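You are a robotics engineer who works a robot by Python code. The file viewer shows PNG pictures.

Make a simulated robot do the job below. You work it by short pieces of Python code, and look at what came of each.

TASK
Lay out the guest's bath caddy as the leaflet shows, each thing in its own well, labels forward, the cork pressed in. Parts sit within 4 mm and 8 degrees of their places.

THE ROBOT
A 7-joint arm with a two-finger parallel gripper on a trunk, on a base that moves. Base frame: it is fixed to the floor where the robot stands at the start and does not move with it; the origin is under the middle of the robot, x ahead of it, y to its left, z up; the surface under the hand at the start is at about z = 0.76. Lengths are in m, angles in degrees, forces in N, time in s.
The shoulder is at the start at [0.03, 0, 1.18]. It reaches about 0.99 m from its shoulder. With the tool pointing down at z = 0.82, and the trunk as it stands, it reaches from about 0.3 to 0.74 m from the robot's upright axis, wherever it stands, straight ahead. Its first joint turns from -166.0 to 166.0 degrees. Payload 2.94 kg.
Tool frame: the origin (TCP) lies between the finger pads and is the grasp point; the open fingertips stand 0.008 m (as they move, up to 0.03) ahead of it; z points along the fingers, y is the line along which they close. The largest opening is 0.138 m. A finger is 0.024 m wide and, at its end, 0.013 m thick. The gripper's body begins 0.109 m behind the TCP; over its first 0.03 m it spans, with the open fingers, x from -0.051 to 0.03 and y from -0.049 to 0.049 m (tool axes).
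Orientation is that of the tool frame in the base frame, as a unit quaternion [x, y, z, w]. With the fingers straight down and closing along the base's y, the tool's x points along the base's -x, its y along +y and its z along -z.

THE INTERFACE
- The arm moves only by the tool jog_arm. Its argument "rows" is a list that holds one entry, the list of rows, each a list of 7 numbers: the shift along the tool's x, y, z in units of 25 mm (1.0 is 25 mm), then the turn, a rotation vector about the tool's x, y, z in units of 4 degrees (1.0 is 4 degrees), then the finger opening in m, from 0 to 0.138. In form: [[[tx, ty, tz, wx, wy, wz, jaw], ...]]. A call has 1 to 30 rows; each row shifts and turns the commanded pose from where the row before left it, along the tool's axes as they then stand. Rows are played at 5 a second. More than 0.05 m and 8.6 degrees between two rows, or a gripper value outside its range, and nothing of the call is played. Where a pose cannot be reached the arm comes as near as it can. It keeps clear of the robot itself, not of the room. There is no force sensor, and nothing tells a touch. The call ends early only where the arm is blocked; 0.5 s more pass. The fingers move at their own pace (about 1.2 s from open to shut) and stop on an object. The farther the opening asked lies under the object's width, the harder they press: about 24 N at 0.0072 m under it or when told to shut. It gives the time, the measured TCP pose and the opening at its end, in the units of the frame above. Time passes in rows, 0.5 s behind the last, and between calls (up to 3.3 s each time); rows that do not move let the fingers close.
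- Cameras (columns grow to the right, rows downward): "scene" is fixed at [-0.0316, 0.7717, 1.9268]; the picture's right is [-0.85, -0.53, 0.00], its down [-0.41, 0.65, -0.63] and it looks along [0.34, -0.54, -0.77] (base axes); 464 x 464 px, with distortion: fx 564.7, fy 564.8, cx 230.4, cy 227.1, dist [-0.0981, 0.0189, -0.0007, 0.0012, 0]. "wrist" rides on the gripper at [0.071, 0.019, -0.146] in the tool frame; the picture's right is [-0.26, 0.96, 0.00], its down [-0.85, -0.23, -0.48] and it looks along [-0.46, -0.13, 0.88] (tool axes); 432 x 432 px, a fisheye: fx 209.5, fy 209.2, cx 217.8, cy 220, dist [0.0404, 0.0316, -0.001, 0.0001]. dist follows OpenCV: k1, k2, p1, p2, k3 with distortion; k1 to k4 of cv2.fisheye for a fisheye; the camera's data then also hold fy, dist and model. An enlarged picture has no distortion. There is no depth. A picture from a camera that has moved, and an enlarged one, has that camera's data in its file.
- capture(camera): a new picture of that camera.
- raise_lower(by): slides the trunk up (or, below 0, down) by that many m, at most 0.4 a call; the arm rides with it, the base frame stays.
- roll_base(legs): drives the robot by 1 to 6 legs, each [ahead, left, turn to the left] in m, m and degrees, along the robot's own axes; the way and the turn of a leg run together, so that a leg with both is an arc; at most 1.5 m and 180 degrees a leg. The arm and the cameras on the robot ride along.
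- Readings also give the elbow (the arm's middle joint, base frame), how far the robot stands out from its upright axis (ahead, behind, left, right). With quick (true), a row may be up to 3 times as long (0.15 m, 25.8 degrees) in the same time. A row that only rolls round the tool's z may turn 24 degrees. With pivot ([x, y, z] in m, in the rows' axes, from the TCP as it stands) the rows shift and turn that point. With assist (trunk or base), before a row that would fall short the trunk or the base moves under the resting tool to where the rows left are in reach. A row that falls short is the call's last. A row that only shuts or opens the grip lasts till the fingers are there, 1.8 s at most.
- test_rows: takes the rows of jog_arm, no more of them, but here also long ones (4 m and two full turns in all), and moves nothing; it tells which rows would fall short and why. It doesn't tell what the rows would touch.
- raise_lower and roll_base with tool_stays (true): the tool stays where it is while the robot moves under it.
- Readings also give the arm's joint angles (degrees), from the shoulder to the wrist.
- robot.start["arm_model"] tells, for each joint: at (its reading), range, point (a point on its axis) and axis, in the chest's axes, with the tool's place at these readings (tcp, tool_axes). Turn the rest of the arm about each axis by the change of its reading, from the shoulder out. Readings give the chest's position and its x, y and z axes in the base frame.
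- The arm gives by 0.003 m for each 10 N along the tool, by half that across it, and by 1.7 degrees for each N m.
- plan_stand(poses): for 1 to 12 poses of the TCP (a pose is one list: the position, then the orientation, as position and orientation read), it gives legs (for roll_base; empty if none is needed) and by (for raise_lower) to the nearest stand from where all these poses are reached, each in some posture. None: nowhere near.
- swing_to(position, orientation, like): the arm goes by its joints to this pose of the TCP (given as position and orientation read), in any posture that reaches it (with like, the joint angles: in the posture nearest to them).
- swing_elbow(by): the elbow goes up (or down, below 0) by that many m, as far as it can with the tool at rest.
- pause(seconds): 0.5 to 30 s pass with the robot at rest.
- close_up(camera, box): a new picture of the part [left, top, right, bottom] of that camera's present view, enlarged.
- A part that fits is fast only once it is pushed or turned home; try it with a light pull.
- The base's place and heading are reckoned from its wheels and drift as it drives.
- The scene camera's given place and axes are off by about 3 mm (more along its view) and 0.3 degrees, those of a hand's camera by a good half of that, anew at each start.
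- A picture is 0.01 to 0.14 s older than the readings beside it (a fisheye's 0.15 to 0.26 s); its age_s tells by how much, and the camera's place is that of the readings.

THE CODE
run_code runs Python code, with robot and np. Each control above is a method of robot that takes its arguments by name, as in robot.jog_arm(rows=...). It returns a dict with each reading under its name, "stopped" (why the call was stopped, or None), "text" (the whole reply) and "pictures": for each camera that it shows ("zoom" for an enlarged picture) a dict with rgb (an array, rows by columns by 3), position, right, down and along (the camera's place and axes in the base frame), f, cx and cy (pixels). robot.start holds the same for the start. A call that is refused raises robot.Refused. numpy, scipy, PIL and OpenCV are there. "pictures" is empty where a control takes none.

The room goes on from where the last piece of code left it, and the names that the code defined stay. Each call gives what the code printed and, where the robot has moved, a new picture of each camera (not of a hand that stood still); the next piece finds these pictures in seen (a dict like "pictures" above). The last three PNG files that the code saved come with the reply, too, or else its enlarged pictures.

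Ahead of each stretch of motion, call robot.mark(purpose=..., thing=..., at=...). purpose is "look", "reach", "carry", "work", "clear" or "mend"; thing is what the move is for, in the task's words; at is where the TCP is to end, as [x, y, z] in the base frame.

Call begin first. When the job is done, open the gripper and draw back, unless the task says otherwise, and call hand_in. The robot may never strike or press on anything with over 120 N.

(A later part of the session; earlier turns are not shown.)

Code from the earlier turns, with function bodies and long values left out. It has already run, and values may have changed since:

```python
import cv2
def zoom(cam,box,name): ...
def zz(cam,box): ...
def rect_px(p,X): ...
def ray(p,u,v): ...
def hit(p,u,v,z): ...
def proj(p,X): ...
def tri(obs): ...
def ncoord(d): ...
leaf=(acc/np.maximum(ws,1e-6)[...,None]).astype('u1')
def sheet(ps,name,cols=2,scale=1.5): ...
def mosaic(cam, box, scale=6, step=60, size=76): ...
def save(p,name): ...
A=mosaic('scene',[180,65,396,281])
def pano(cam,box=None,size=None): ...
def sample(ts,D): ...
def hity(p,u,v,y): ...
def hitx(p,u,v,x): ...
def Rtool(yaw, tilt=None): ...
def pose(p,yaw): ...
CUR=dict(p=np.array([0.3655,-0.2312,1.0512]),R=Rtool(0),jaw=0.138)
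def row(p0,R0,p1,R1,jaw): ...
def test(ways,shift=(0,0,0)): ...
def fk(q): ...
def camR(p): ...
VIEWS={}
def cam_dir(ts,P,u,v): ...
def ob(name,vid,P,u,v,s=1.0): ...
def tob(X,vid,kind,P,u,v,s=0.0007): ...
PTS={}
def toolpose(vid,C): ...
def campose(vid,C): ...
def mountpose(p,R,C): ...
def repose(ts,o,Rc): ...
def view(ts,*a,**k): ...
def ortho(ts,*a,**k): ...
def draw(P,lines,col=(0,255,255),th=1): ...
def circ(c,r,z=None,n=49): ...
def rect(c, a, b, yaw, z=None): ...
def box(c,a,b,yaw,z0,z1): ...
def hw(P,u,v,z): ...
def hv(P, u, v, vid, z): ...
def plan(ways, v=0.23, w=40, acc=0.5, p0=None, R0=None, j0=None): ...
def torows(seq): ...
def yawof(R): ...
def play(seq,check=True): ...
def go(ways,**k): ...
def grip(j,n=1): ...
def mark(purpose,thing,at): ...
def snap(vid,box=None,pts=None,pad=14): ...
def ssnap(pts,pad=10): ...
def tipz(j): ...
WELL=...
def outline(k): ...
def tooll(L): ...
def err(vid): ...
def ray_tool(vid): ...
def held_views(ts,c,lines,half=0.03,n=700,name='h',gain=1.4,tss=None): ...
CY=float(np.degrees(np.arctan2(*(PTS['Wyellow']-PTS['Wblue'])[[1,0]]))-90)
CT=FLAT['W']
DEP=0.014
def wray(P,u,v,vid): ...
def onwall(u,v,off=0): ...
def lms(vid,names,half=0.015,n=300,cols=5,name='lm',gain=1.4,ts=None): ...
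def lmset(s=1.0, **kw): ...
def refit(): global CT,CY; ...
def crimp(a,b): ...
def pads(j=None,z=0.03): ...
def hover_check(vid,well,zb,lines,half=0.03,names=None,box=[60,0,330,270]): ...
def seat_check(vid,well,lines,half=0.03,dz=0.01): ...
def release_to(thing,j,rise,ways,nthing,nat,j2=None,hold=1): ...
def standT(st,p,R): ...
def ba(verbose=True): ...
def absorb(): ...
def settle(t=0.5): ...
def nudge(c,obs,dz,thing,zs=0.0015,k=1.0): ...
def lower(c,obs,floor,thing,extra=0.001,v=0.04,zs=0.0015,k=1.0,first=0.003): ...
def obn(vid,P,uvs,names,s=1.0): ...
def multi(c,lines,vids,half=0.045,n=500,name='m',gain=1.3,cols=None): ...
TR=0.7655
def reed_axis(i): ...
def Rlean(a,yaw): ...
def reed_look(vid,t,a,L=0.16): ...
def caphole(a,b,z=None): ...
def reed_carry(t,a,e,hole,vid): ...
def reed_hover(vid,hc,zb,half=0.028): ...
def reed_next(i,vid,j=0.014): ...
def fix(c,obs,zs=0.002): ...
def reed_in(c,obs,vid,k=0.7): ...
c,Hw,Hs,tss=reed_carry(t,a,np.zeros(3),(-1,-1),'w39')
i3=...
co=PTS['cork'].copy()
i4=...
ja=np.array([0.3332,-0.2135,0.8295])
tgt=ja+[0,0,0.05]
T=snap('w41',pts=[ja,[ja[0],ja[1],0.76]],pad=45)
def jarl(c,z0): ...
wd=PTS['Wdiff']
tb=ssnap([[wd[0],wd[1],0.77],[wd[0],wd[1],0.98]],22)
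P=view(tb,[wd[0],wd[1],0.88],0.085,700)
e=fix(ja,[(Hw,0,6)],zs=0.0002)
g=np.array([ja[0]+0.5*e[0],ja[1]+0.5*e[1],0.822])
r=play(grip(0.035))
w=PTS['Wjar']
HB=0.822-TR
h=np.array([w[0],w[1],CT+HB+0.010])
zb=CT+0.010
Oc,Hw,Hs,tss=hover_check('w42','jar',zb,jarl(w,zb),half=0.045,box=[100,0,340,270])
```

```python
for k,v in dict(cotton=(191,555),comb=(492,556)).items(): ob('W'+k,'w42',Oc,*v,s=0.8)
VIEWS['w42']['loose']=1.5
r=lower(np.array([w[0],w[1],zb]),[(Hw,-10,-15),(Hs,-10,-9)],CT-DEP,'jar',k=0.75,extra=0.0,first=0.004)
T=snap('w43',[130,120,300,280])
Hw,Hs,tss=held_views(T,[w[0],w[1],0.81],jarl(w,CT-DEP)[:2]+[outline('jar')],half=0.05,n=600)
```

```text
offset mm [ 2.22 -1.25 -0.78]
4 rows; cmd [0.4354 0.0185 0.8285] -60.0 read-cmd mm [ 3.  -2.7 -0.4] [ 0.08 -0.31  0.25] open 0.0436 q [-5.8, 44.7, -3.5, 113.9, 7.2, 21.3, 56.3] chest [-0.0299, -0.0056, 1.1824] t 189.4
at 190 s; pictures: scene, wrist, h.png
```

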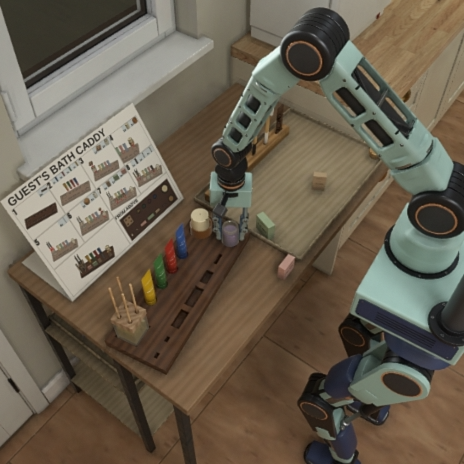

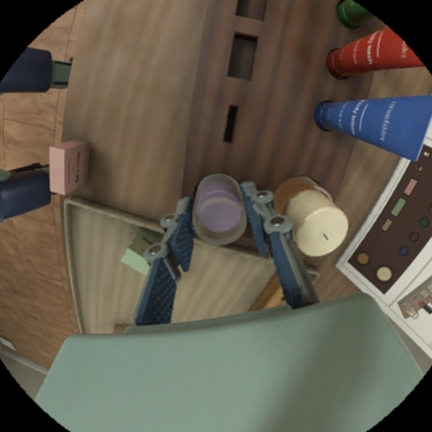

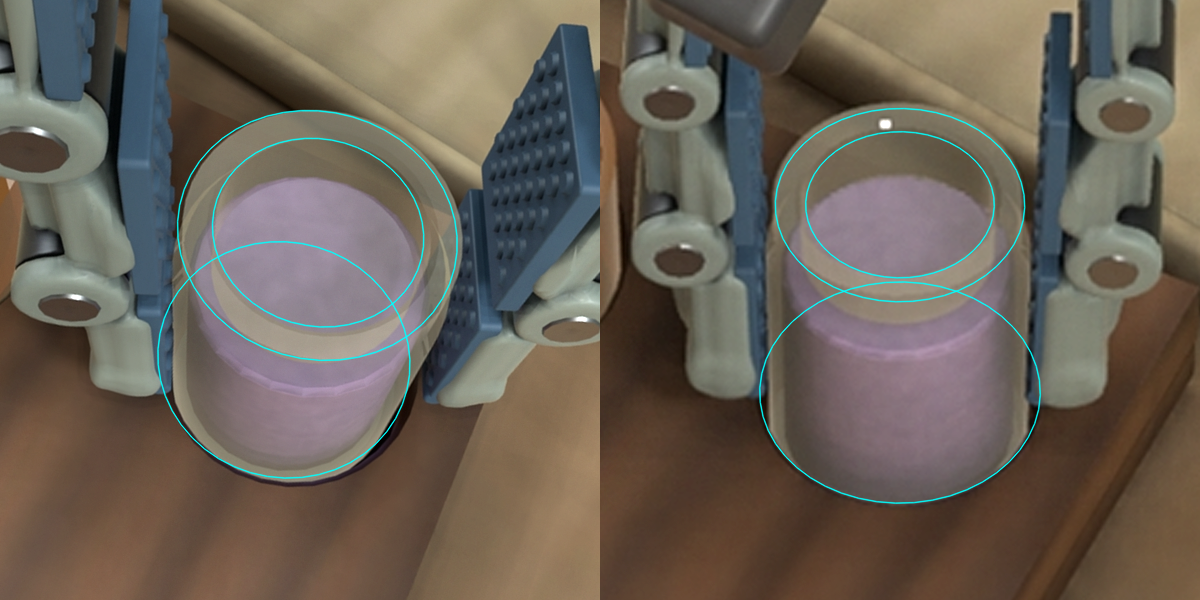

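```python
print('rim corner',tri([(i4[0],482,205),(i4[1],378,112),(i4[2],424,125)]))
co=np.array([0.2506,-0.4924,0.788]);tgt=co+[0,0,0.05]
mark('carry','jar',CUR['p']-[0,0,0.001]);play([(CUR['p']-[0,0,0.001],CUR['R'],0.035)])
r=release_to('jar',0.056,0.075,[([co[0]+0.008,co[1]+0.03,0.895],-94.5,0.056,0.04),(tgt,-94.5,0.056)],'cork',co+[0,0,0.02]);settle()
T=snap('w44',pts=[co,[co[0],co[1],0.76]],pad=50)
Hw,Hs,tss=held_views(T,co,[circ(co,0.0188),circ(co,0.0188,co[2]-0.012),circ(co,0.015,TR)]+pads(z=0.029),half=0.045,n=700)
tb=ssnap([[w[0],w[1],0.76],[w[0],w[1],0.85]],20);P=view(tb,[w[0],w[1],0.815],0.04,700);P['rgb']=np.clip(P['rgb']*1.5,0,255).astype('u1');draw(P,jarl(w,CT-DEP)[:2]+[outline('jar')]);save(P,'bo');Pjar=P
```

```text
rim corner (array([ 0.2221, -0.5125,  0.7752]), [0.0005, 0.0006, 0.0002])
1 rows; cmd [0.4354 0.0185 0.8275] -60.0 read-cmd mm [ 2.7 -2.6  0.5] [ 0.08 -0.31  0.25] open 0.0436 q [-5.8, 44.7, -3.5, 113.9, 7.2, 21.3, 56.3] chest [-0.0303, -0.0056, 1.1825] t 190.3
1 rows; cmd [0.4354 0.0185 0.8275] -60.0 read-cmd mm [ 2.3 -2.2 -0.4] [ 0.08 -0.31  0.25] open 0.056 q [-5.8, 44.8, -3.5, 113.9, 7.2, 21.2, 56.3] chest [-0.0302, -0.0056, 1.1824] t 191.0
17 rows; cmd [ 0.2506 -0.4924  0.838 ] -94.5 read-cmd mm [ 4.8 -4.9  0.9] [ 0.32 -0.17  0.29] open 0.056 q [56.0, 54.3, -9.7, 88.1, 12.9, 39.0, 22.3] chest [-0.0304, -0.0055, 1.1818] t 194.9
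at 195 s; pictures: scene, wrist, h.png, bo.png
```

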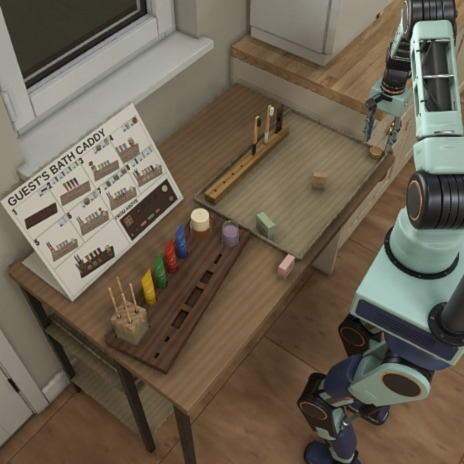

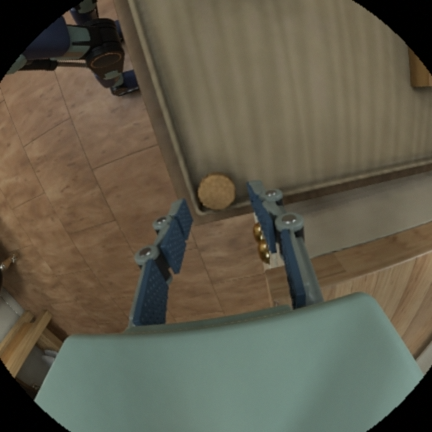

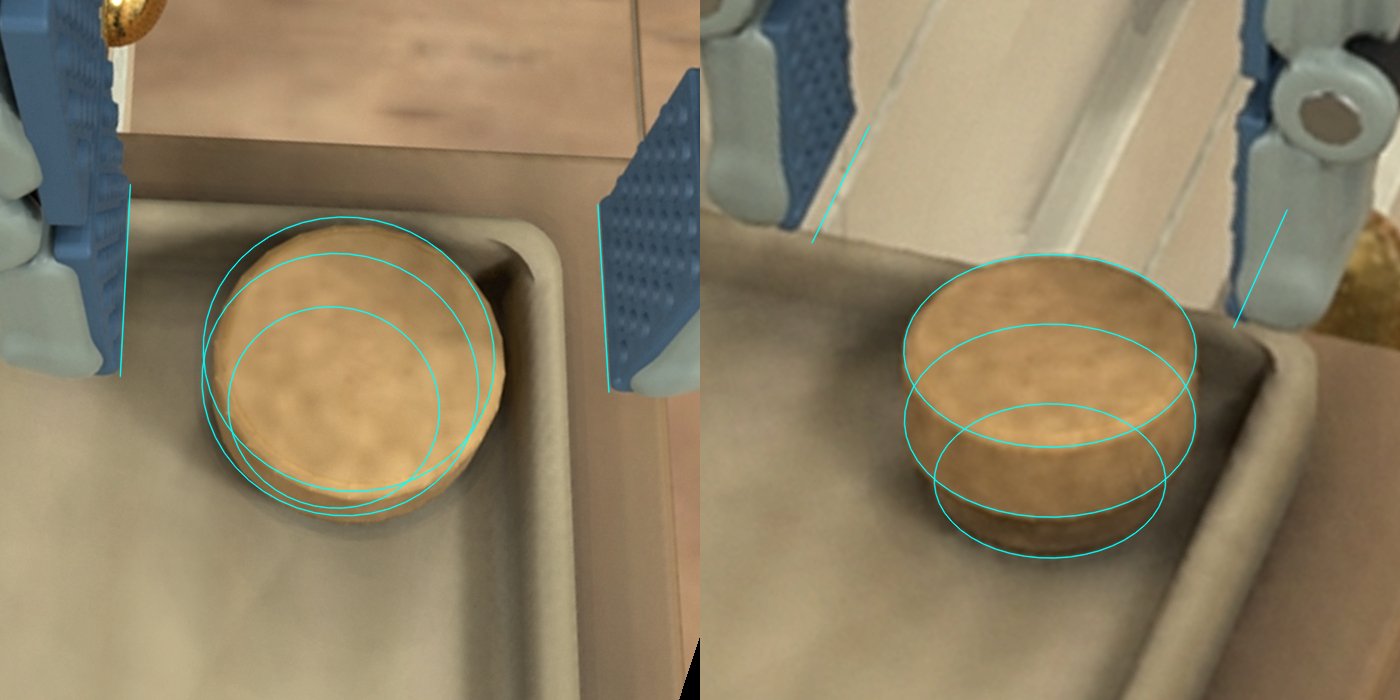

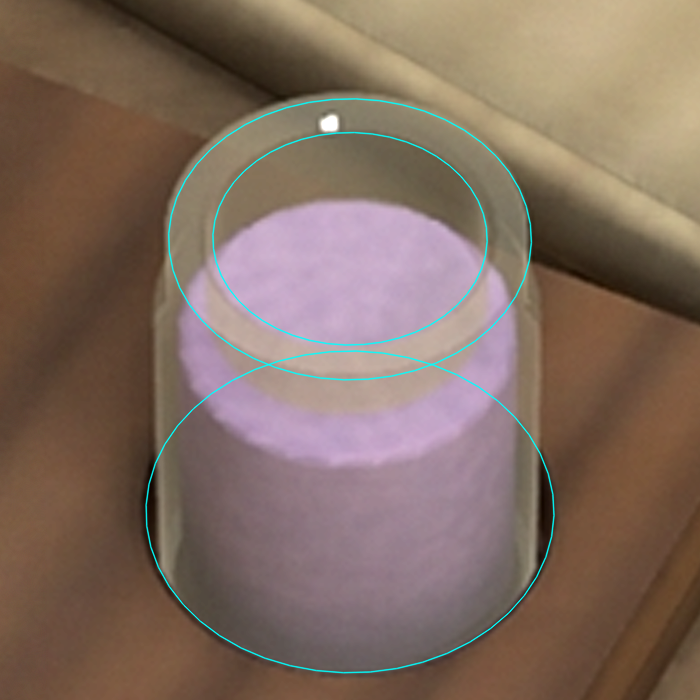

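```python
ob('cork','w44',Hw,360,357);VIEWS['w44']['loose']=2
e=fix(co,[(Hw,10,7)],zs=0.0002)
g=np.array([co[0]+0.8*e[0],co[1]+0.8*e[1],0.8088])
mark('reach','cork',g)
r=go([(g+[0,0,0.018],None,0.052,0.008),(g,None,0.052,0,0.05)]);settle()
r=play(grip(0.028))
assert 0.033<r['opening']<0.042
T=snap('w45',pts=[co,[co[0],co[1],0.76]],pad=50)
held_views(T,co,[circ(co,0.0188),circ(co,0.0188,co[2]-0.012)]+pads(z=0.03),half=0.045,n=500,name='h0')
JT=0.8357;HB=0.8088-TR;wj=w+np.array([0.0003,0.0,0]);h=np.array([wj[0],wj[1],JT+HB+0.008])
mark('carry','cork',[h[0],h[1],JT+0.012+0.021])
go([(g+[0.003,0.01,0.095],None,None,0.04),([h[0],h[1],0.925],-75,None,0.025),(h,None,None,0,0.08)]);settle(1.0)
zb=JT+0.008
T=snap('w46',[110,40,320,280])
Hw,Hs,tss=held_views(T,[wj[0],wj[1],zb+0.005],[circ(wj,0.0188,zb+0.0225),circ(wj,0.0188,zb+0.0105),circ(wj,0.0205,JT),outline('jar')],half=0.04,gain=1.3)
Oc=ortho(T,[0.44,0.08],CT,half=0.1,half2=0.04,n=1000,ang=CY,gain=1.6);draw(Oc,[outline(k) for k in WELL]);save(Oc,'Oc')
```

```text
offset mm [-1.22  1.01 -0.  ]
4 rows; cmd [ 0.2496 -0.4916  0.8088] -94.5 read-cmd mm [ 4.1 -3.1 -0.3] [ 0.24 -0.09  0.37] open 0.0519 q [56.3, 57.7, -9.1, 87.4, 13.5, 36.2, 21.9] chest [-0.0304, -0.0057, 1.1818] t 196.4
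1 rows; cmd [ 0.2496 -0.4916  0.8088] -94.5 read-cmd mm [ 4.1 -3.1  0.2] [ 0.08 -0.08  0.37] open 0.0373 q [56.3, 57.6, -9.1, 87.5, 13.5, 36.1, 21.9] chest [-0.0304, -0.0056, 1.1818] t 197.7
18 rows; cmd [0.4373 0.0175 0.887 ] -75.0 read-cmd mm [ 2.4 -2.7  0.4] [ 0.11 -0.23  0.11] open 0.0373 q [-7.7, 36.7, -6.2, 114.8, 8.2, 28.6, 70.5] chest [-0.0305, -0.0056, 1.1819] t 201.8
at 203 s; pictures: scene, wrist, h0.png, h.png, Oc.png
```

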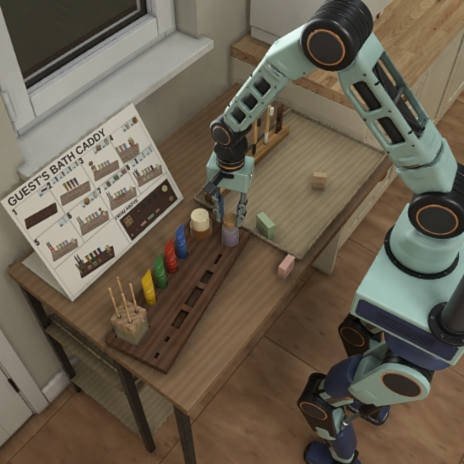

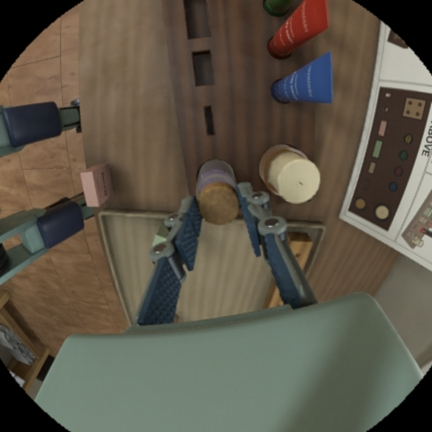

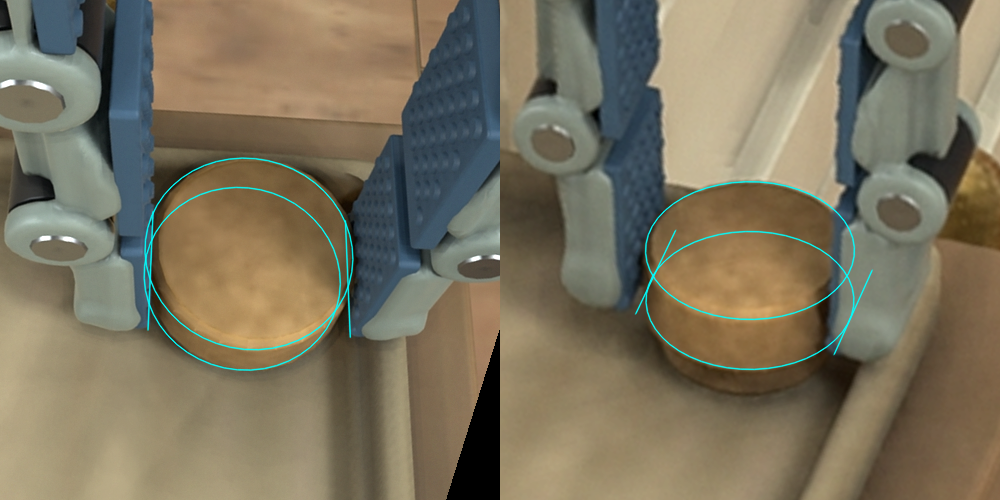

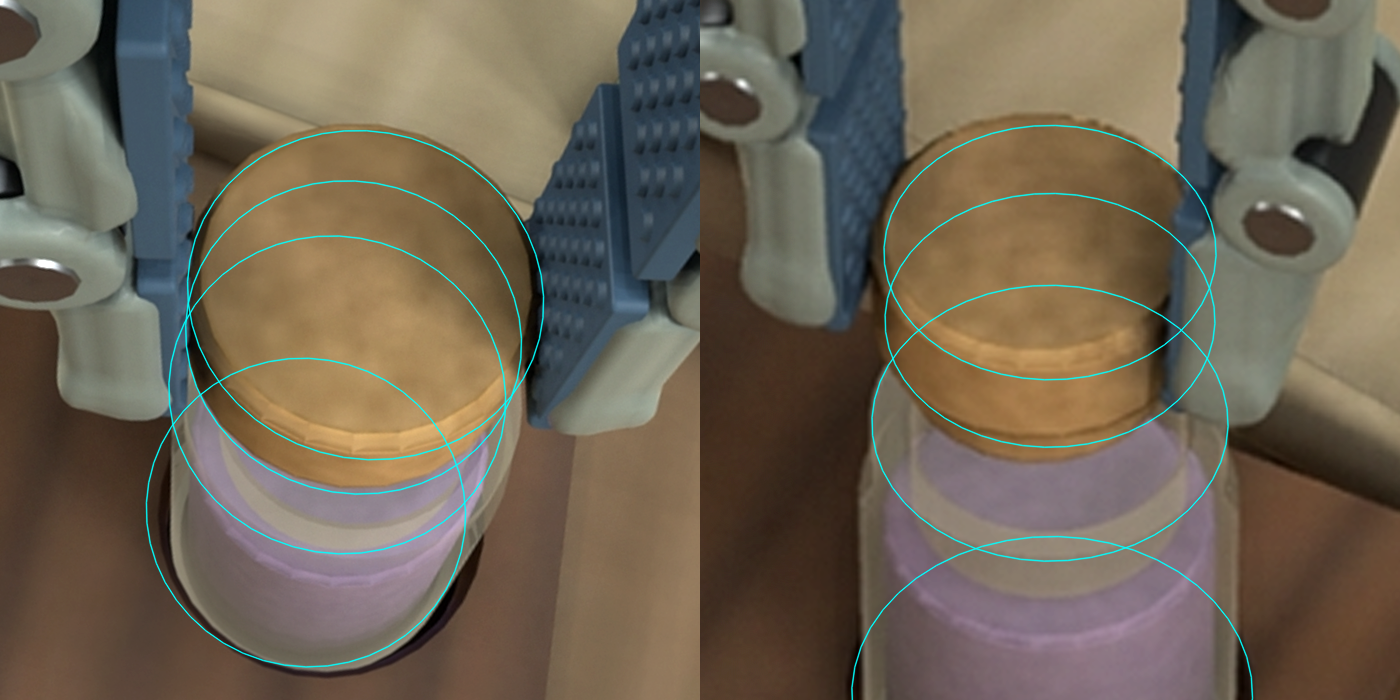

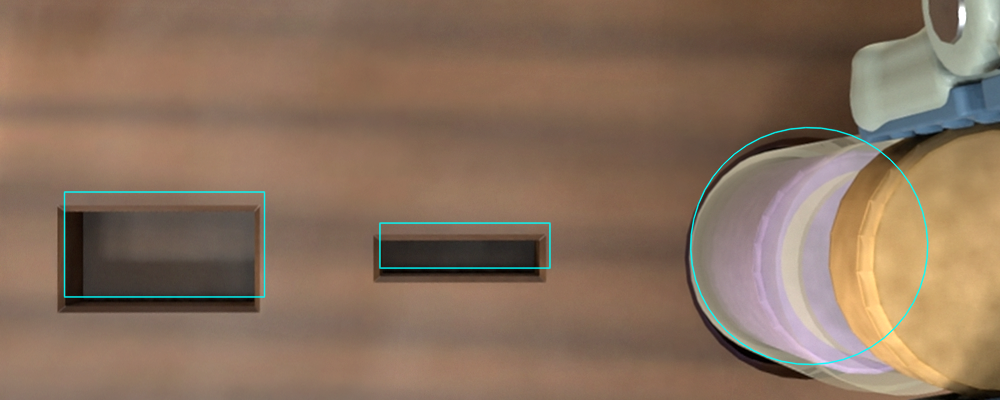

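```python
for k,v in dict(cotton=(159,258.5),comb=(459.5,258)).items(): ob('W'+k,'w46',Oc,*v,s=0.8)
VIEWS['w46']['loose']=2
cz=nudge(np.array([wj[0],wj[1],zb+0.0225]),[(Hw,-17,-14),(Hs,-12,-8)],0.006,'cork',k=0.85)
zb=cz-0.0225;print(zb-JT)
T=snap('w47',[110,40,320,280])
Hw,Hs,tss=held_views(T,[wj[0],wj[1],zb+0.005],[circ(wj,0.0188,zb+0.0225),circ(wj,0.0205,JT),outline('jar')],half=0.04,gain=1.3)
```

```text
offset mm [ 2.17 -1.16 -0.84]
2 rows; cmd [0.4355 0.0185 0.881 ] -75.0 read-cmd mm [ 1.6 -2.7  0. ] [ 0.11 -0.23  0.11] open 0.0373 q [-7.7, 37.3, -6.1, 115.4, 8.4, 27.5, 70.4] chest [-0.0303, -0.0056, 1.1819] t 203.5
0.001159583113424123
at 204 s; pictures: scene, wrist, h.png
```

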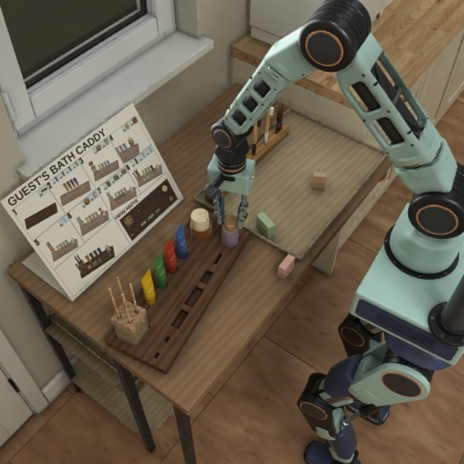

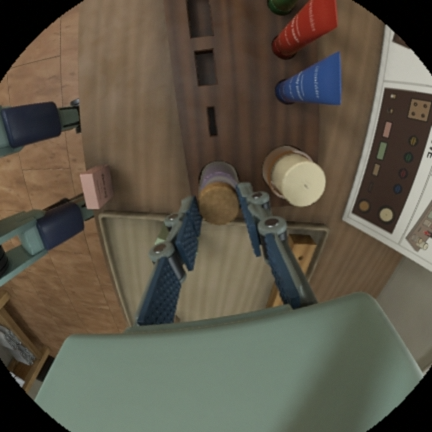

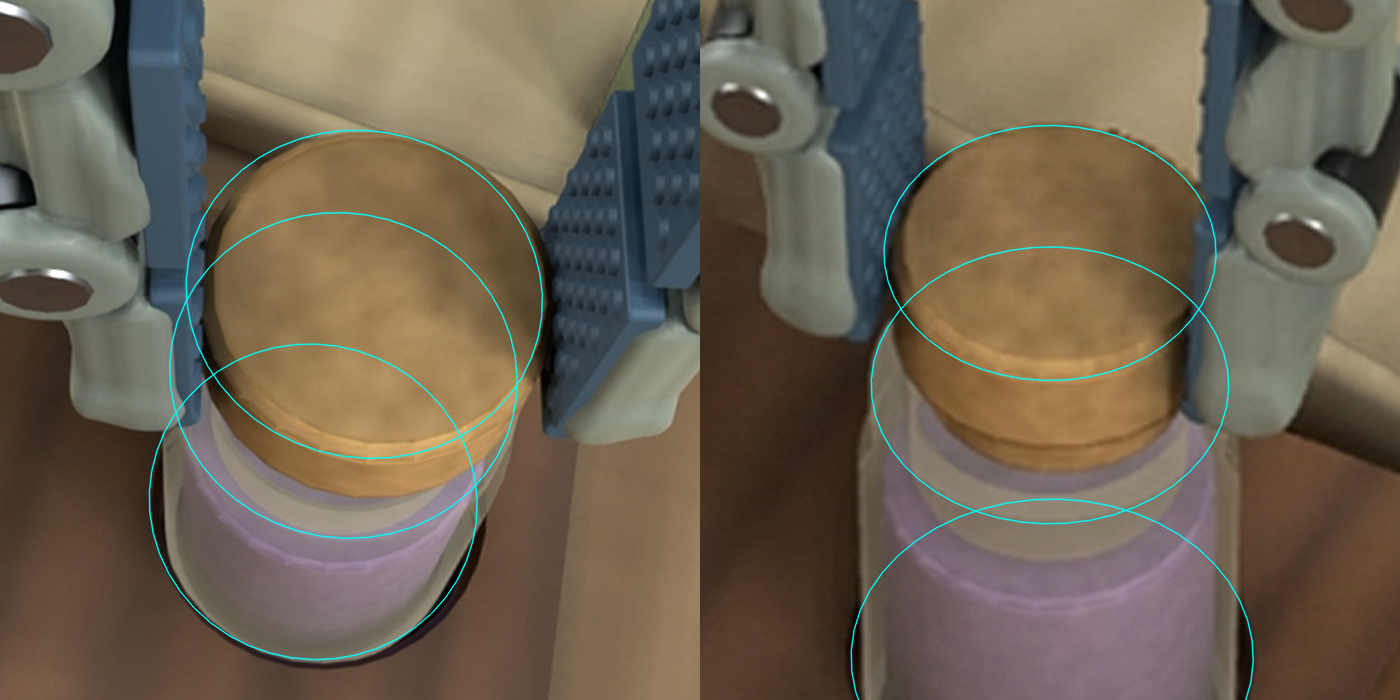

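```python
e=fix([wj[0],wj[1],zb+0.02],[(Hw,6,-3),(Hs,7,2)],0.001)
p=CUR['p']-[0.5*e[0],0.5*e[1],0];p2=p-[0,0,0.0117+0.007]
mark('work','cork',p2)
r=go([(p-[0,0,0.003],None,None,0.001,0.015),(p2,None,None,0,0.015)]);settle()
T=snap('w48',[110,40,320,280])
Hw,Hs,tss=held_views(T,[wj[0],wj[1],JT],[circ(wj,0.0188,JT+0.012),circ(wj,0.0188,JT),outline('jar')],half=0.04,gain=1.3)
```

```text
offset mm [-0.56 -0.62 -0.44]
7 rows; cmd [0.4358 0.0188 0.8623] -75.0 read-cmd mm [ 2.1 -3.5  8. ] [ 0.41 -0.6   0.11] open 0.0373 q [-7.4, 39.0, -5.7, 114.9, 8.8, 26.2, 70.0] chest [-0.0315, -0.0055, 1.1815] t 205.6
at 206 s; pictures: scene, wrist, h.png
```

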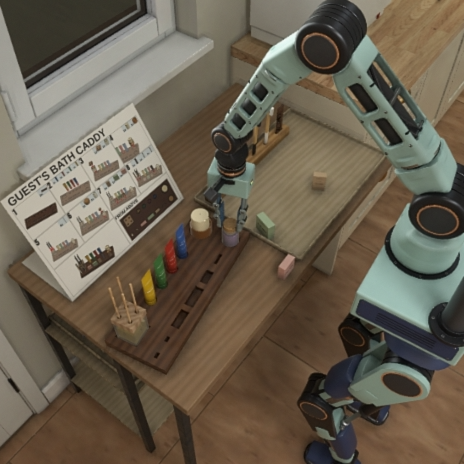

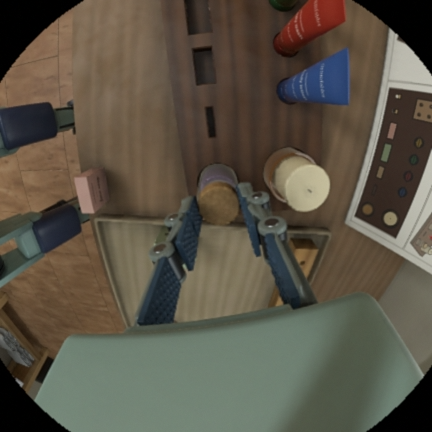

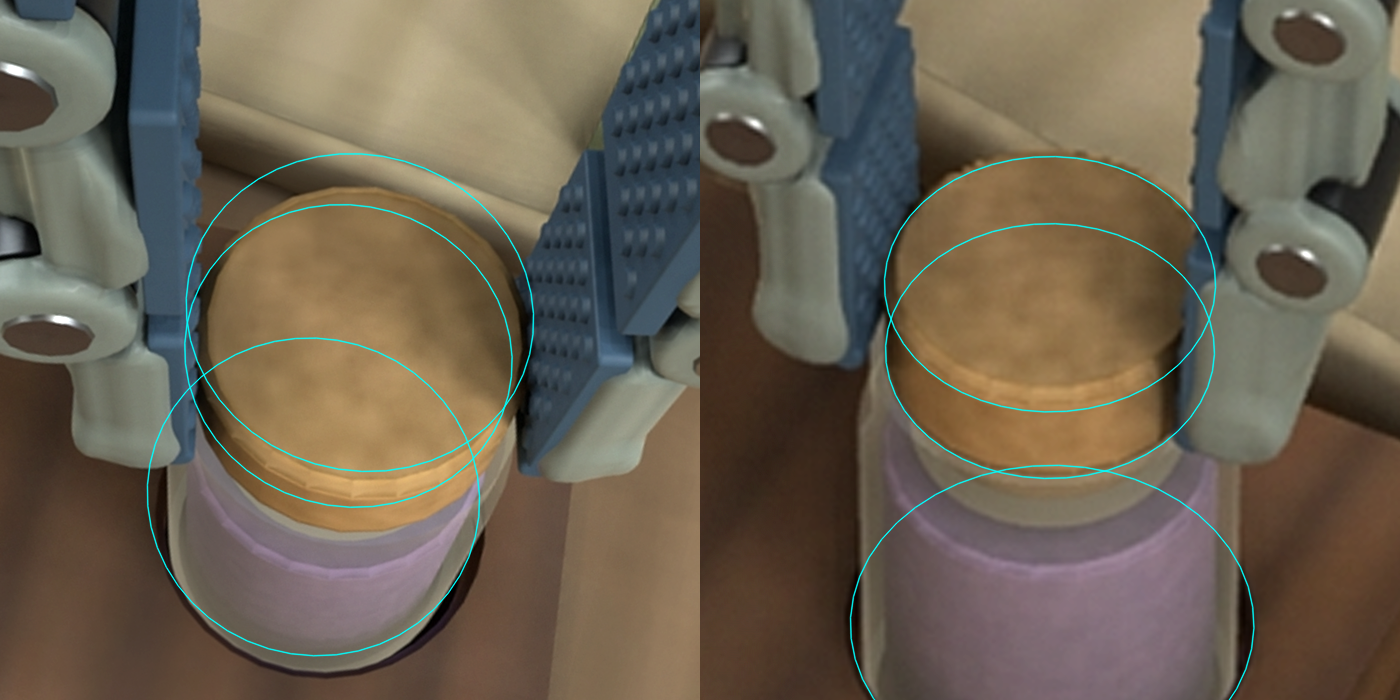

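```python
Hs_a=view(tss,[wj[0],wj[1],JT],0.03,700)
p2=CUR['p']-[0,0,0.004];mark('work','cork',p2)
r=go([(p2,None,None,0,0.01)]);settle()
tss2=ssnap([[wj[0],wj[1],JT+0.05],[wj[0],wj[1],JT-0.05]],15);Hs_b=view(tss2,[wj[0],wj[1],JT],0.03,700)
for P in(Hs_a,Hs_b): P['rgb']=np.clip(P['rgb']*1.5,0,255).astype('u1');draw(P,[circ(wj,0.0188,JT+0.012)])
sheet([Hs_a,Hs_b],'h',2,1)
```

```text
3 rows; cmd [0.4358 0.0188 0.8583] -75.0 read-cmd mm [ 1.7 -3.6 10.8] [ 0.34 -0.69  0.11] open 0.0373 q [-7.4, 39.2, -5.7, 114.9, 8.8, 25.9, 70.0] chest [-0.0318, -0.0055, 1.1813] t 207.0
at 208 s; pictures: scene, wrist, h.png
```

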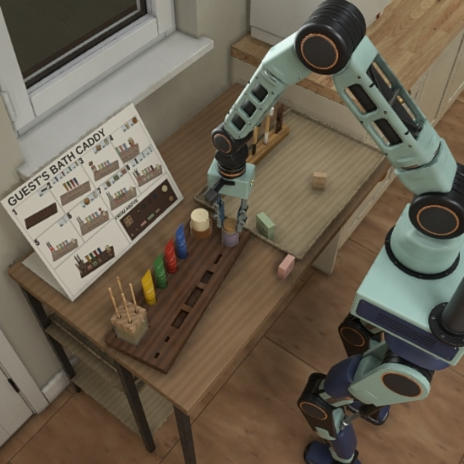

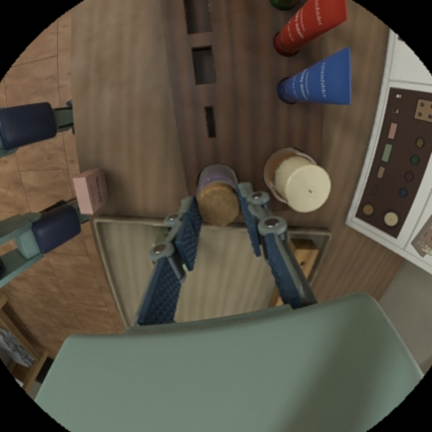

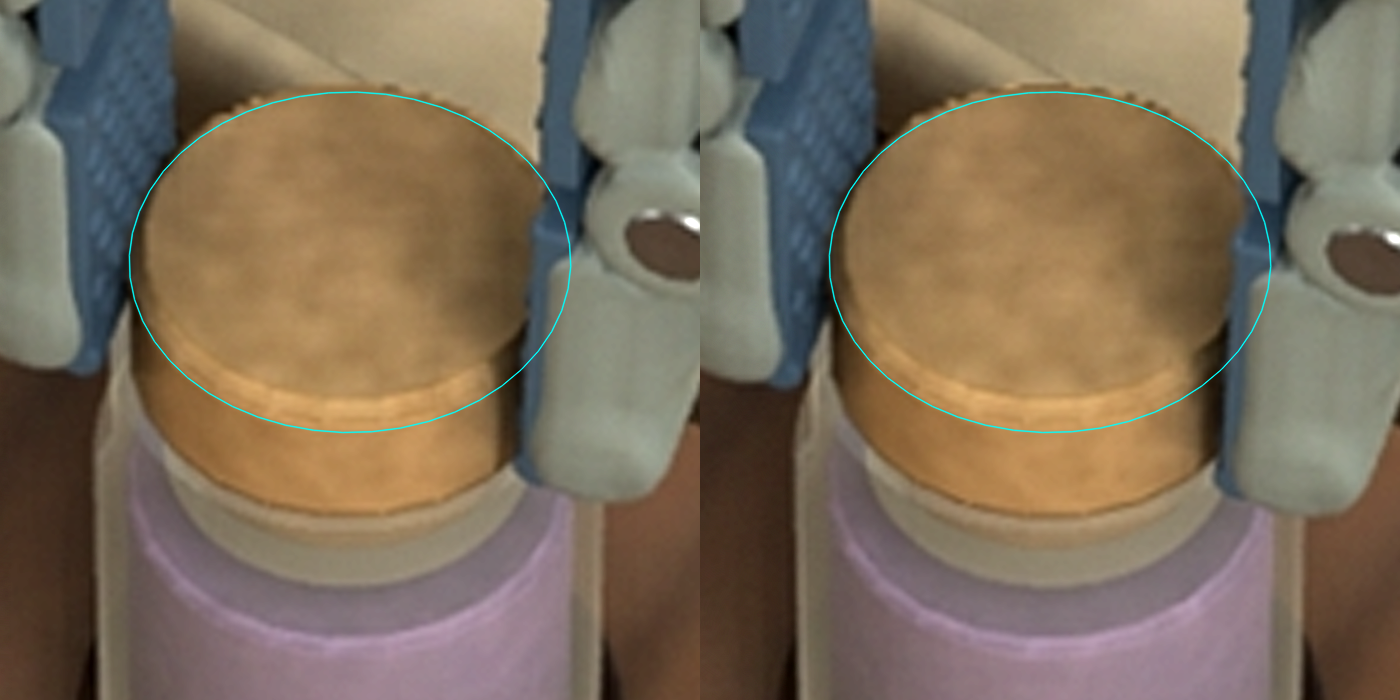

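```python
ims=[]
for ts in (tb,tss2):
    P=view(ts,[wj[0],wj[1],JT-0.005],0.028,800);P['rgb']=np.clip((P['rgb'].astype(float)-30)*2.0,0,255).astype('u1');ims.append(P)
sheet(ims,'h',2,1)
for P in ims:
    col=P['rgb'][:,385:415].astype(float).mean(1);g_=np.linalg.norm(np.gradient(cv2.GaussianBlur(col,(1,0),0,sigmaY=1.5),axis=0),axis=1)
    from scipy.signal import find_peaks
    pk,_=find_peaks(g_,height=1.0,distance=5);print([(int(k),round(float(g_[k]),1)) for k in pk])
Lf=leaf[940:1050,480:580];save(cv2.resize(Lf,None,fx=6,fy=6,interpolation=cv2.INTER_CUBIC),'l3')
```

```text
[(22, 3.4), (49, 2.2), (56, 2.7), (61, 3.4), (66, 3.3), (73, 3.7), (79, 4.2), (84, 3.7), (90, 2.7), (102, 1.5), (115, 4.2), (125, 15.0), (136, 2.2), (186, 5.7), (222, 1.1), (301, 15.6), (317, 1.1), (536, 2.1), (541, 2.3), (578, 5.5), (587, 1.2), (641, 2.7), (647, 3.1), (708, 3.0), (723, 6.1), (729, 7.3), (761, 1.2)]
[(8, 1.2), (20, 6.2), (27, 16.9), (35, 2.6), (45, 1.1), (164, 1.3), (201, 1.8), (262, 1.2), (282, 1.0), (292, 1.1), (313, 1.4), (375, 1.5), (381, 1.6), (387, 1.5), (394, 1.6), (407, 2.9), (415, 7.7), (427, 4.0), (435, 4.2), (446, 1.9), (455, 4.1), (462, 1.2), (479, 1.5), (553, 11.1), (563, 9.8), (575, 4.0), (593, 1.5), (601, 3.3), (635, 2.3), (645, 7.6), (655, 2.5), (667, 1.6), (707, 12.5), (719, 4.9), (735, 3.7), (764, 1.2), (791, 1.0)]
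at 208 s; pictures: h.png, l3.png
```

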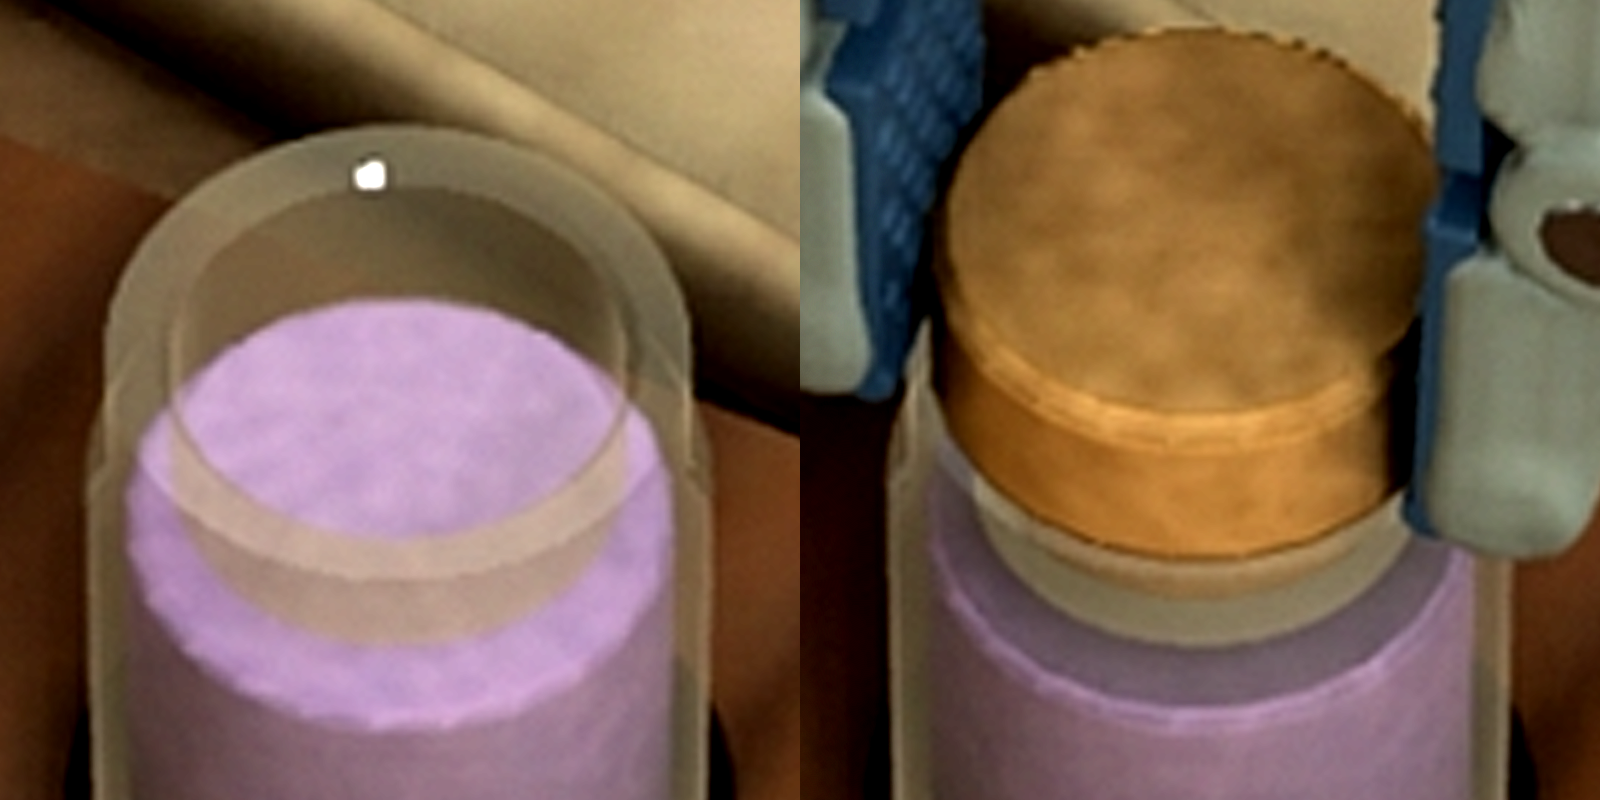

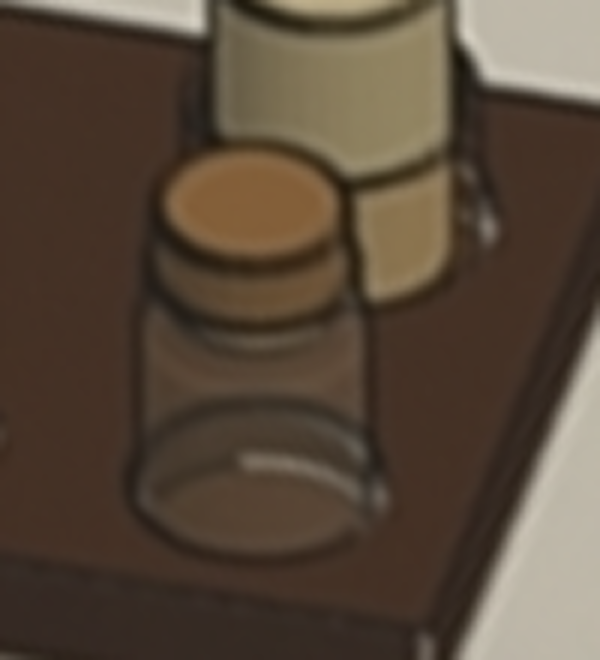

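```python
p0=CUR['p'].copy();p2=np.array([p0[0],p0[1],0.8735]);mark('work','cork',p2)
r=go([(p2,None,None,0,0.02)]);settle()
tss3=ssnap([[wj[0],wj[1],JT+0.05],[wj[0],wj[1],JT-0.06]],15)
ims=[]
for ts in (tss2,tss3):
    P=view(ts,[wj[0],wj[1],JT-0.015],0.04,600);P['rgb']=np.clip(P['rgb']*1.5,0,255).astype('u1');draw(P,[circ(wj,0.0188,JT+0.013),circ(wj,0.019,JT-0.017),outline('jar')]);ims.append(P)
sheet(ims,'h',2,1)
```

```text
5 rows; cmd [0.4358 0.0188 0.8735] -75.0 read-cmd mm [ 1.6 -1.8  1.3] [ 0.2  -0.3   0.11] open 0.0373 q [-7.9, 38.1, -6.0, 115.4, 8.7, 26.6, 70.3] chest [-0.0296, -0.0054, 1.1806] t 208.9
at 209 s; pictures: scene, wrist, h.png
```

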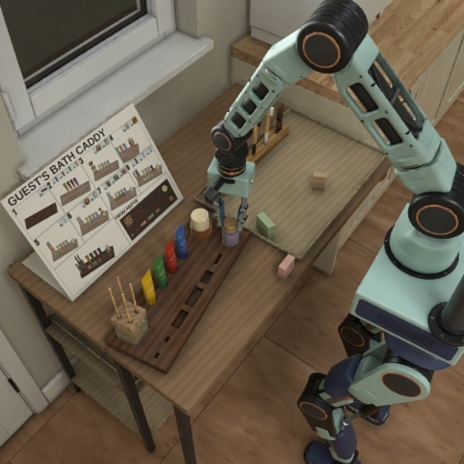

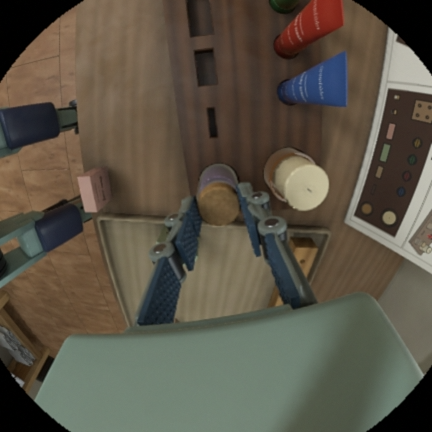

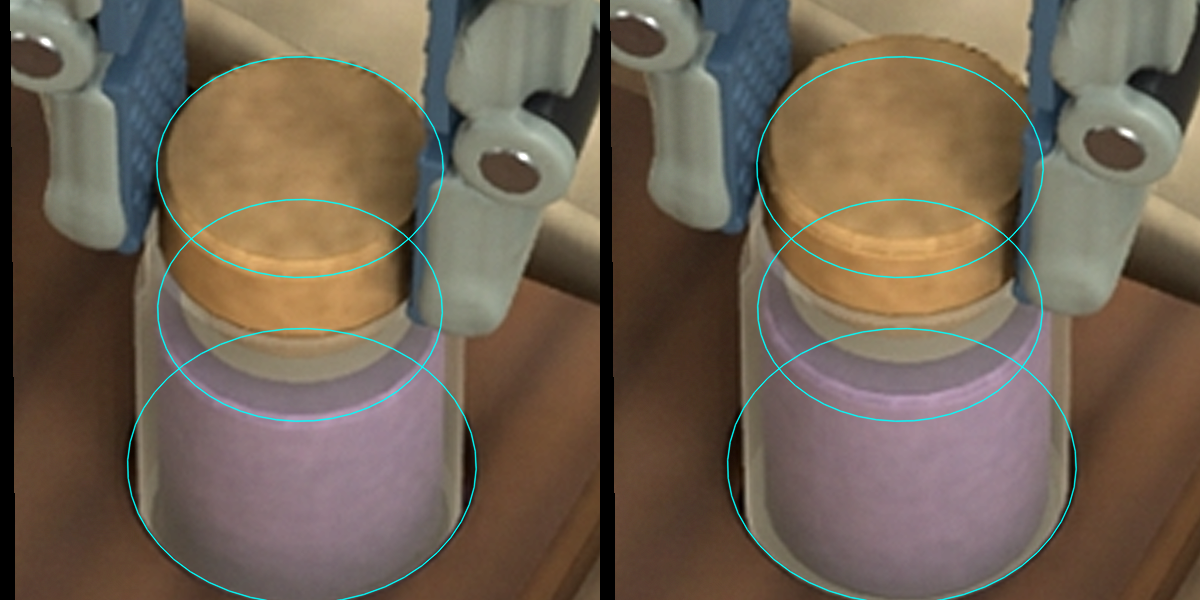

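```python
p2=CUR['p']-[0,0,0.0052];mark('carry','jar',p2)
r=go([(p2,None,None,0,0.015)])
refit()
def boxfit(names):
    Q=np.array([PTS[k] for k in names]);c=Q.mean(0)
    e1=(Q[1]-Q[0]+Q[2]-Q[3])/2;e2=(Q[3]-Q[0]+Q[2]-Q[1])/2
    lo,sh=(e1,e2) if np.linalg.norm(e1)>np.linalg.norm(e2) else (e2,e1)
    print(c,'long',np.linalg.norm(lo),np.degrees(np.arctan2(lo[1],lo[0])),'short',np.linalg.norm(sh),np.degrees(np.arctan2(sh[1],sh[0])))
    return c,np.linalg.norm(lo),np.linalg.norm(sh),float(np.degrees(np.arctan2(lo[1],lo[0])))
BX={'cotton':boxfit(['cb1','cb2','cb3','cb4']),'gsoap':boxfit(['gs1','gs2','gs3','gs4'])}
print(PTS['pink1'],PTS['pink2'])
zp=(PTS['pink1'][2]+PTS['pink2'][2])/2
PTS['pink3']=hv(A,629,1247,'s',zp);PTS['pink4']=hv(A,593,1224,'s',zp);BX['pink']=boxfit(['pink1','pink2','pink3','pink4'])
ims=[]
for k,vids,z0 in(('cotton',['s','w8','w4'],TR),('gsoap',['s','w8','w4'],TR),('pink',['s','w1','w17'],0.759)):
    c,L,Wd,ang=BX[k];ims+=multi(c-[0,0,0.02],box(c,L,Wd,ang,z0,c[2]),vids,half=0.045,n=450,name=None,gain=1.1)
sheet(ims,'m',3,1)
```

```text
2 rows; cmd [0.4358 0.0188 0.8683] -75.0 read-cmd mm [ 1.9 -1.3  2.1] [ 0.04 -0.32  0.11] open 0.0373 q [-8.0, 38.6, -6.0, 115.4, 8.8, 26.0, 70.3] chest [-0.0295, -0.0055, 1.1806] t 210.1
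cost 70.6 scene [-0.8619  1.4766 -1.117 ] [-0.1015  0.3008 -0.0166] mount [1.9665 0.1818 0.8875] [-0.0095  0.0416  0.1612]
stand 1 [ 0.0122 -0.008  -0.0104] [ 0.0085  0.0248 -0.0003]
stand 2 [ 0.3809 -0.0271 -0.3108] [ 0.0271 -0.0353 -0.0011]
w42 [0.95 0.37 0.02] [ 0.01 -0.03 -0.04]
w44 [ 0.81 -0.37  0.03] [-0.01 -0.02 -0.  ]
w46 [ 1.95 -0.59 -0.01] [-0.03 -0.08 -0.11]
CY 5.746926912404163 CT 0.785234991498424
[ 0.3352 -0.2824  0.8195] long 0.03526157862221623 -155.62293731792363 short 0.016623891912541718 115.03596966522373
[ 0.3815 -0.0644  0.8159] long 0.05325891858279598 155.20747306897053 short 0.020037466996169154 -115.03112280448917
[ 0.2844 -0.0083  0.8042] [ 0.2655 -0.008   0.8042]
[0.2763 0.0157 0.8042] long 0.04772387402840263 86.69591982838749 short 0.018348723693489125 176.3005631191124
at 210 s; pictures: scene, wrist, m.png
```

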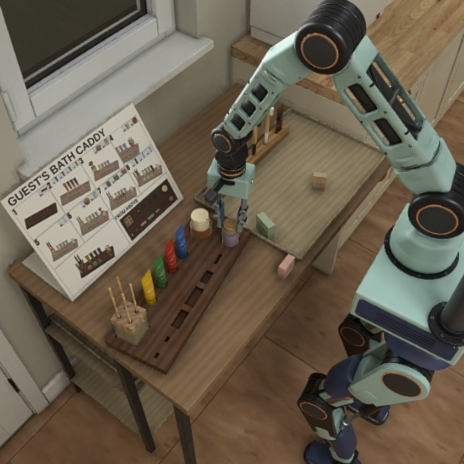

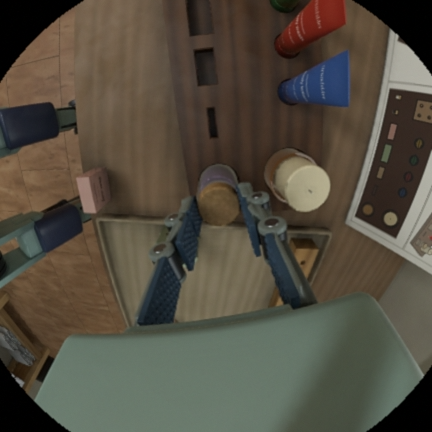

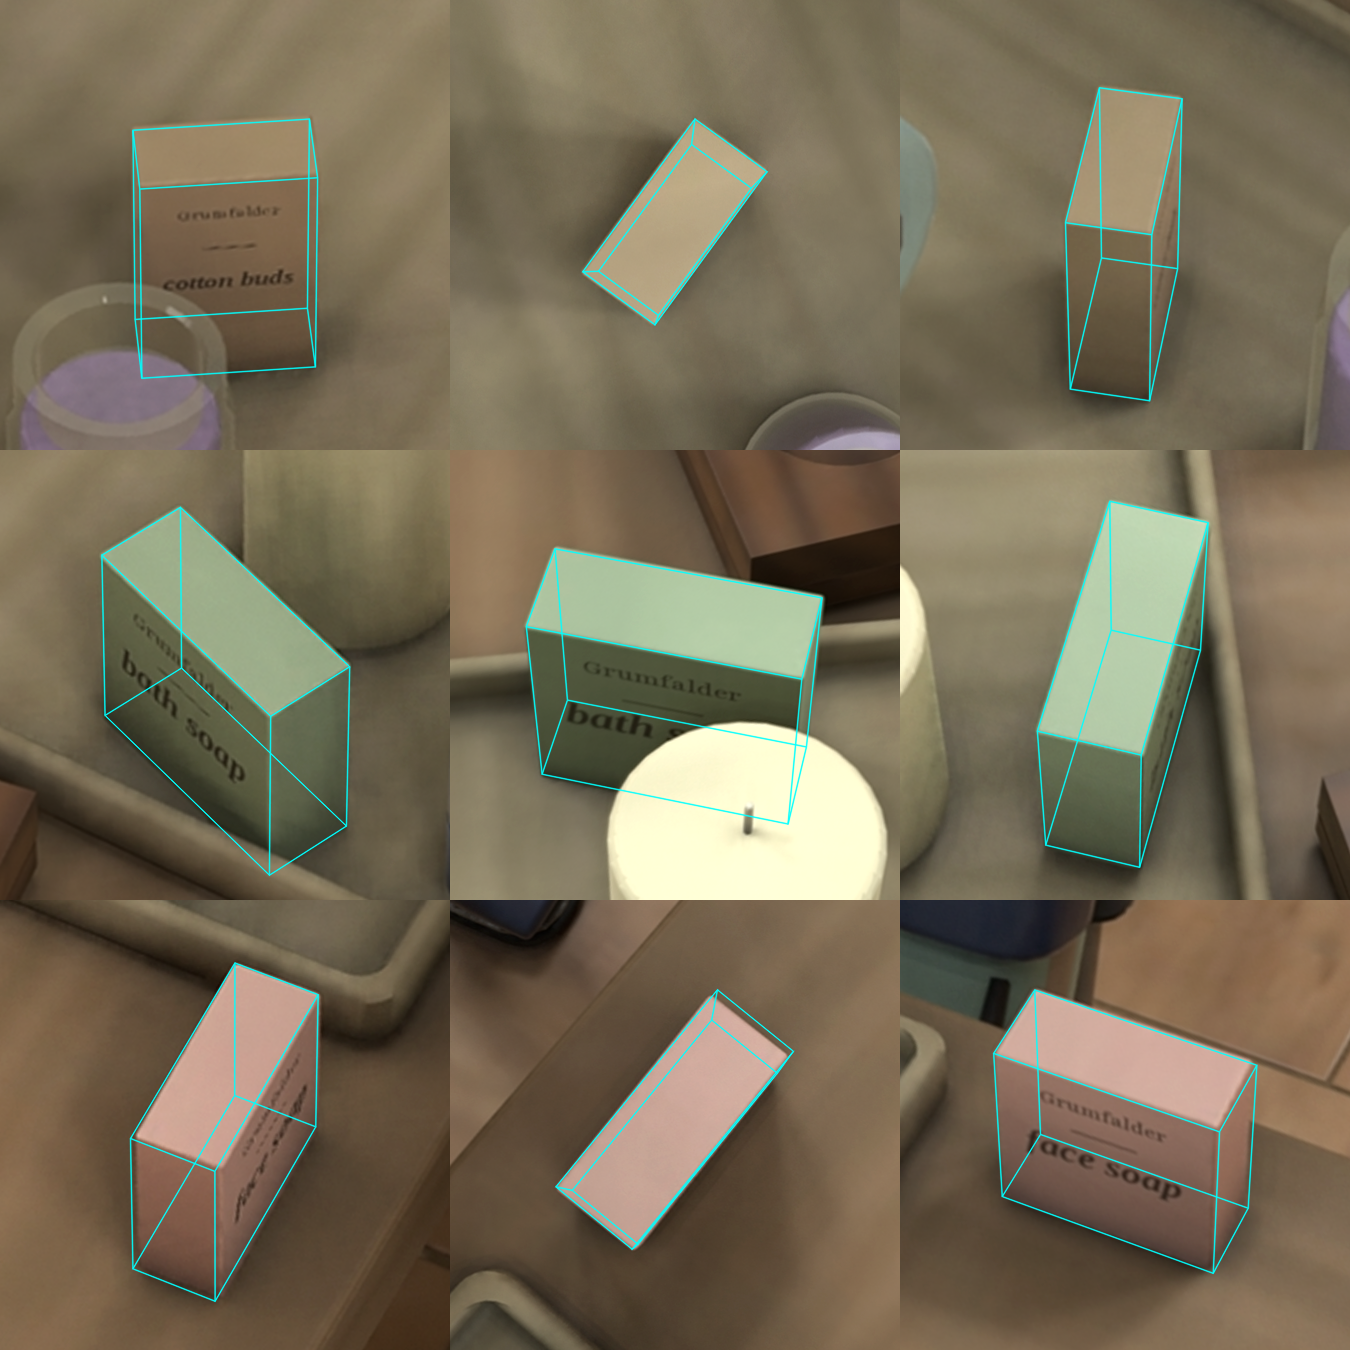

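```python
def box_look(k,vid,z0):
    c,L,Wd,ang=BX[k];T=snap(vid,pts=[c,[c[0],c[1],0.76]],pad=45)
    return held_views(T,c,box(c,L,Wd,ang,z0,c[2])+pads(z=0.03),half=0.045,n=650,gain=1.15)
c,L,Wd,ang=BX['cotton'];tgt=c+[0,0,0.05];py=-155.3
r=release_to('cork',0.052,0.05,[([c[0]+0.005,c[1]+0.015,0.905],py,0.04,0.03),(tgt,py,0.04)],'cotton buds',c+[0,0,0.008]);settle()
Hw,Hs,tss=box_look('cotton','w49',TR)
tb2=ssnap([[wj[0],wj[1],JT+0.05],[wj[0],wj[1],JT-0.07]],15);P=view(tb2,[wj[0],wj[1],JT-0.015],0.04,500);P['rgb']=np.clip(P['rgb']*1.5,0,255).astype('u1');draw(P,[circ(wj,0.0188,JT+0.013),circ(wj,0.019,JT-0.017),outline('jar')]);save(P,'bo')
```

```text
1 rows; cmd [0.4362 0.0188 0.868 ] -75.0 read-cmd mm [ 1.4 -1.1  2.5] [ 0.11 -0.36  0.53] open 0.0521 q [-8.0, 38.6, -5.9, 115.5, 8.6, 25.9, 70.0] chest [-0.0297, -0.0054, 1.1807] t 210.7
15 rows; cmd [ 0.3352 -0.2824  0.8695] -155.3 read-cmd mm [ 3.  -4.8  2.2] [ 0.36 -0.04  0.26] open 0.0406 q [21.4, 41.0, -22.2, 114.7, 30.2, 30.0, 89.7] chest [-0.0296, -0.0054, 1.1804] t 214.1
at 215 s; pictures: scene, wrist, h.png, bo.png
```

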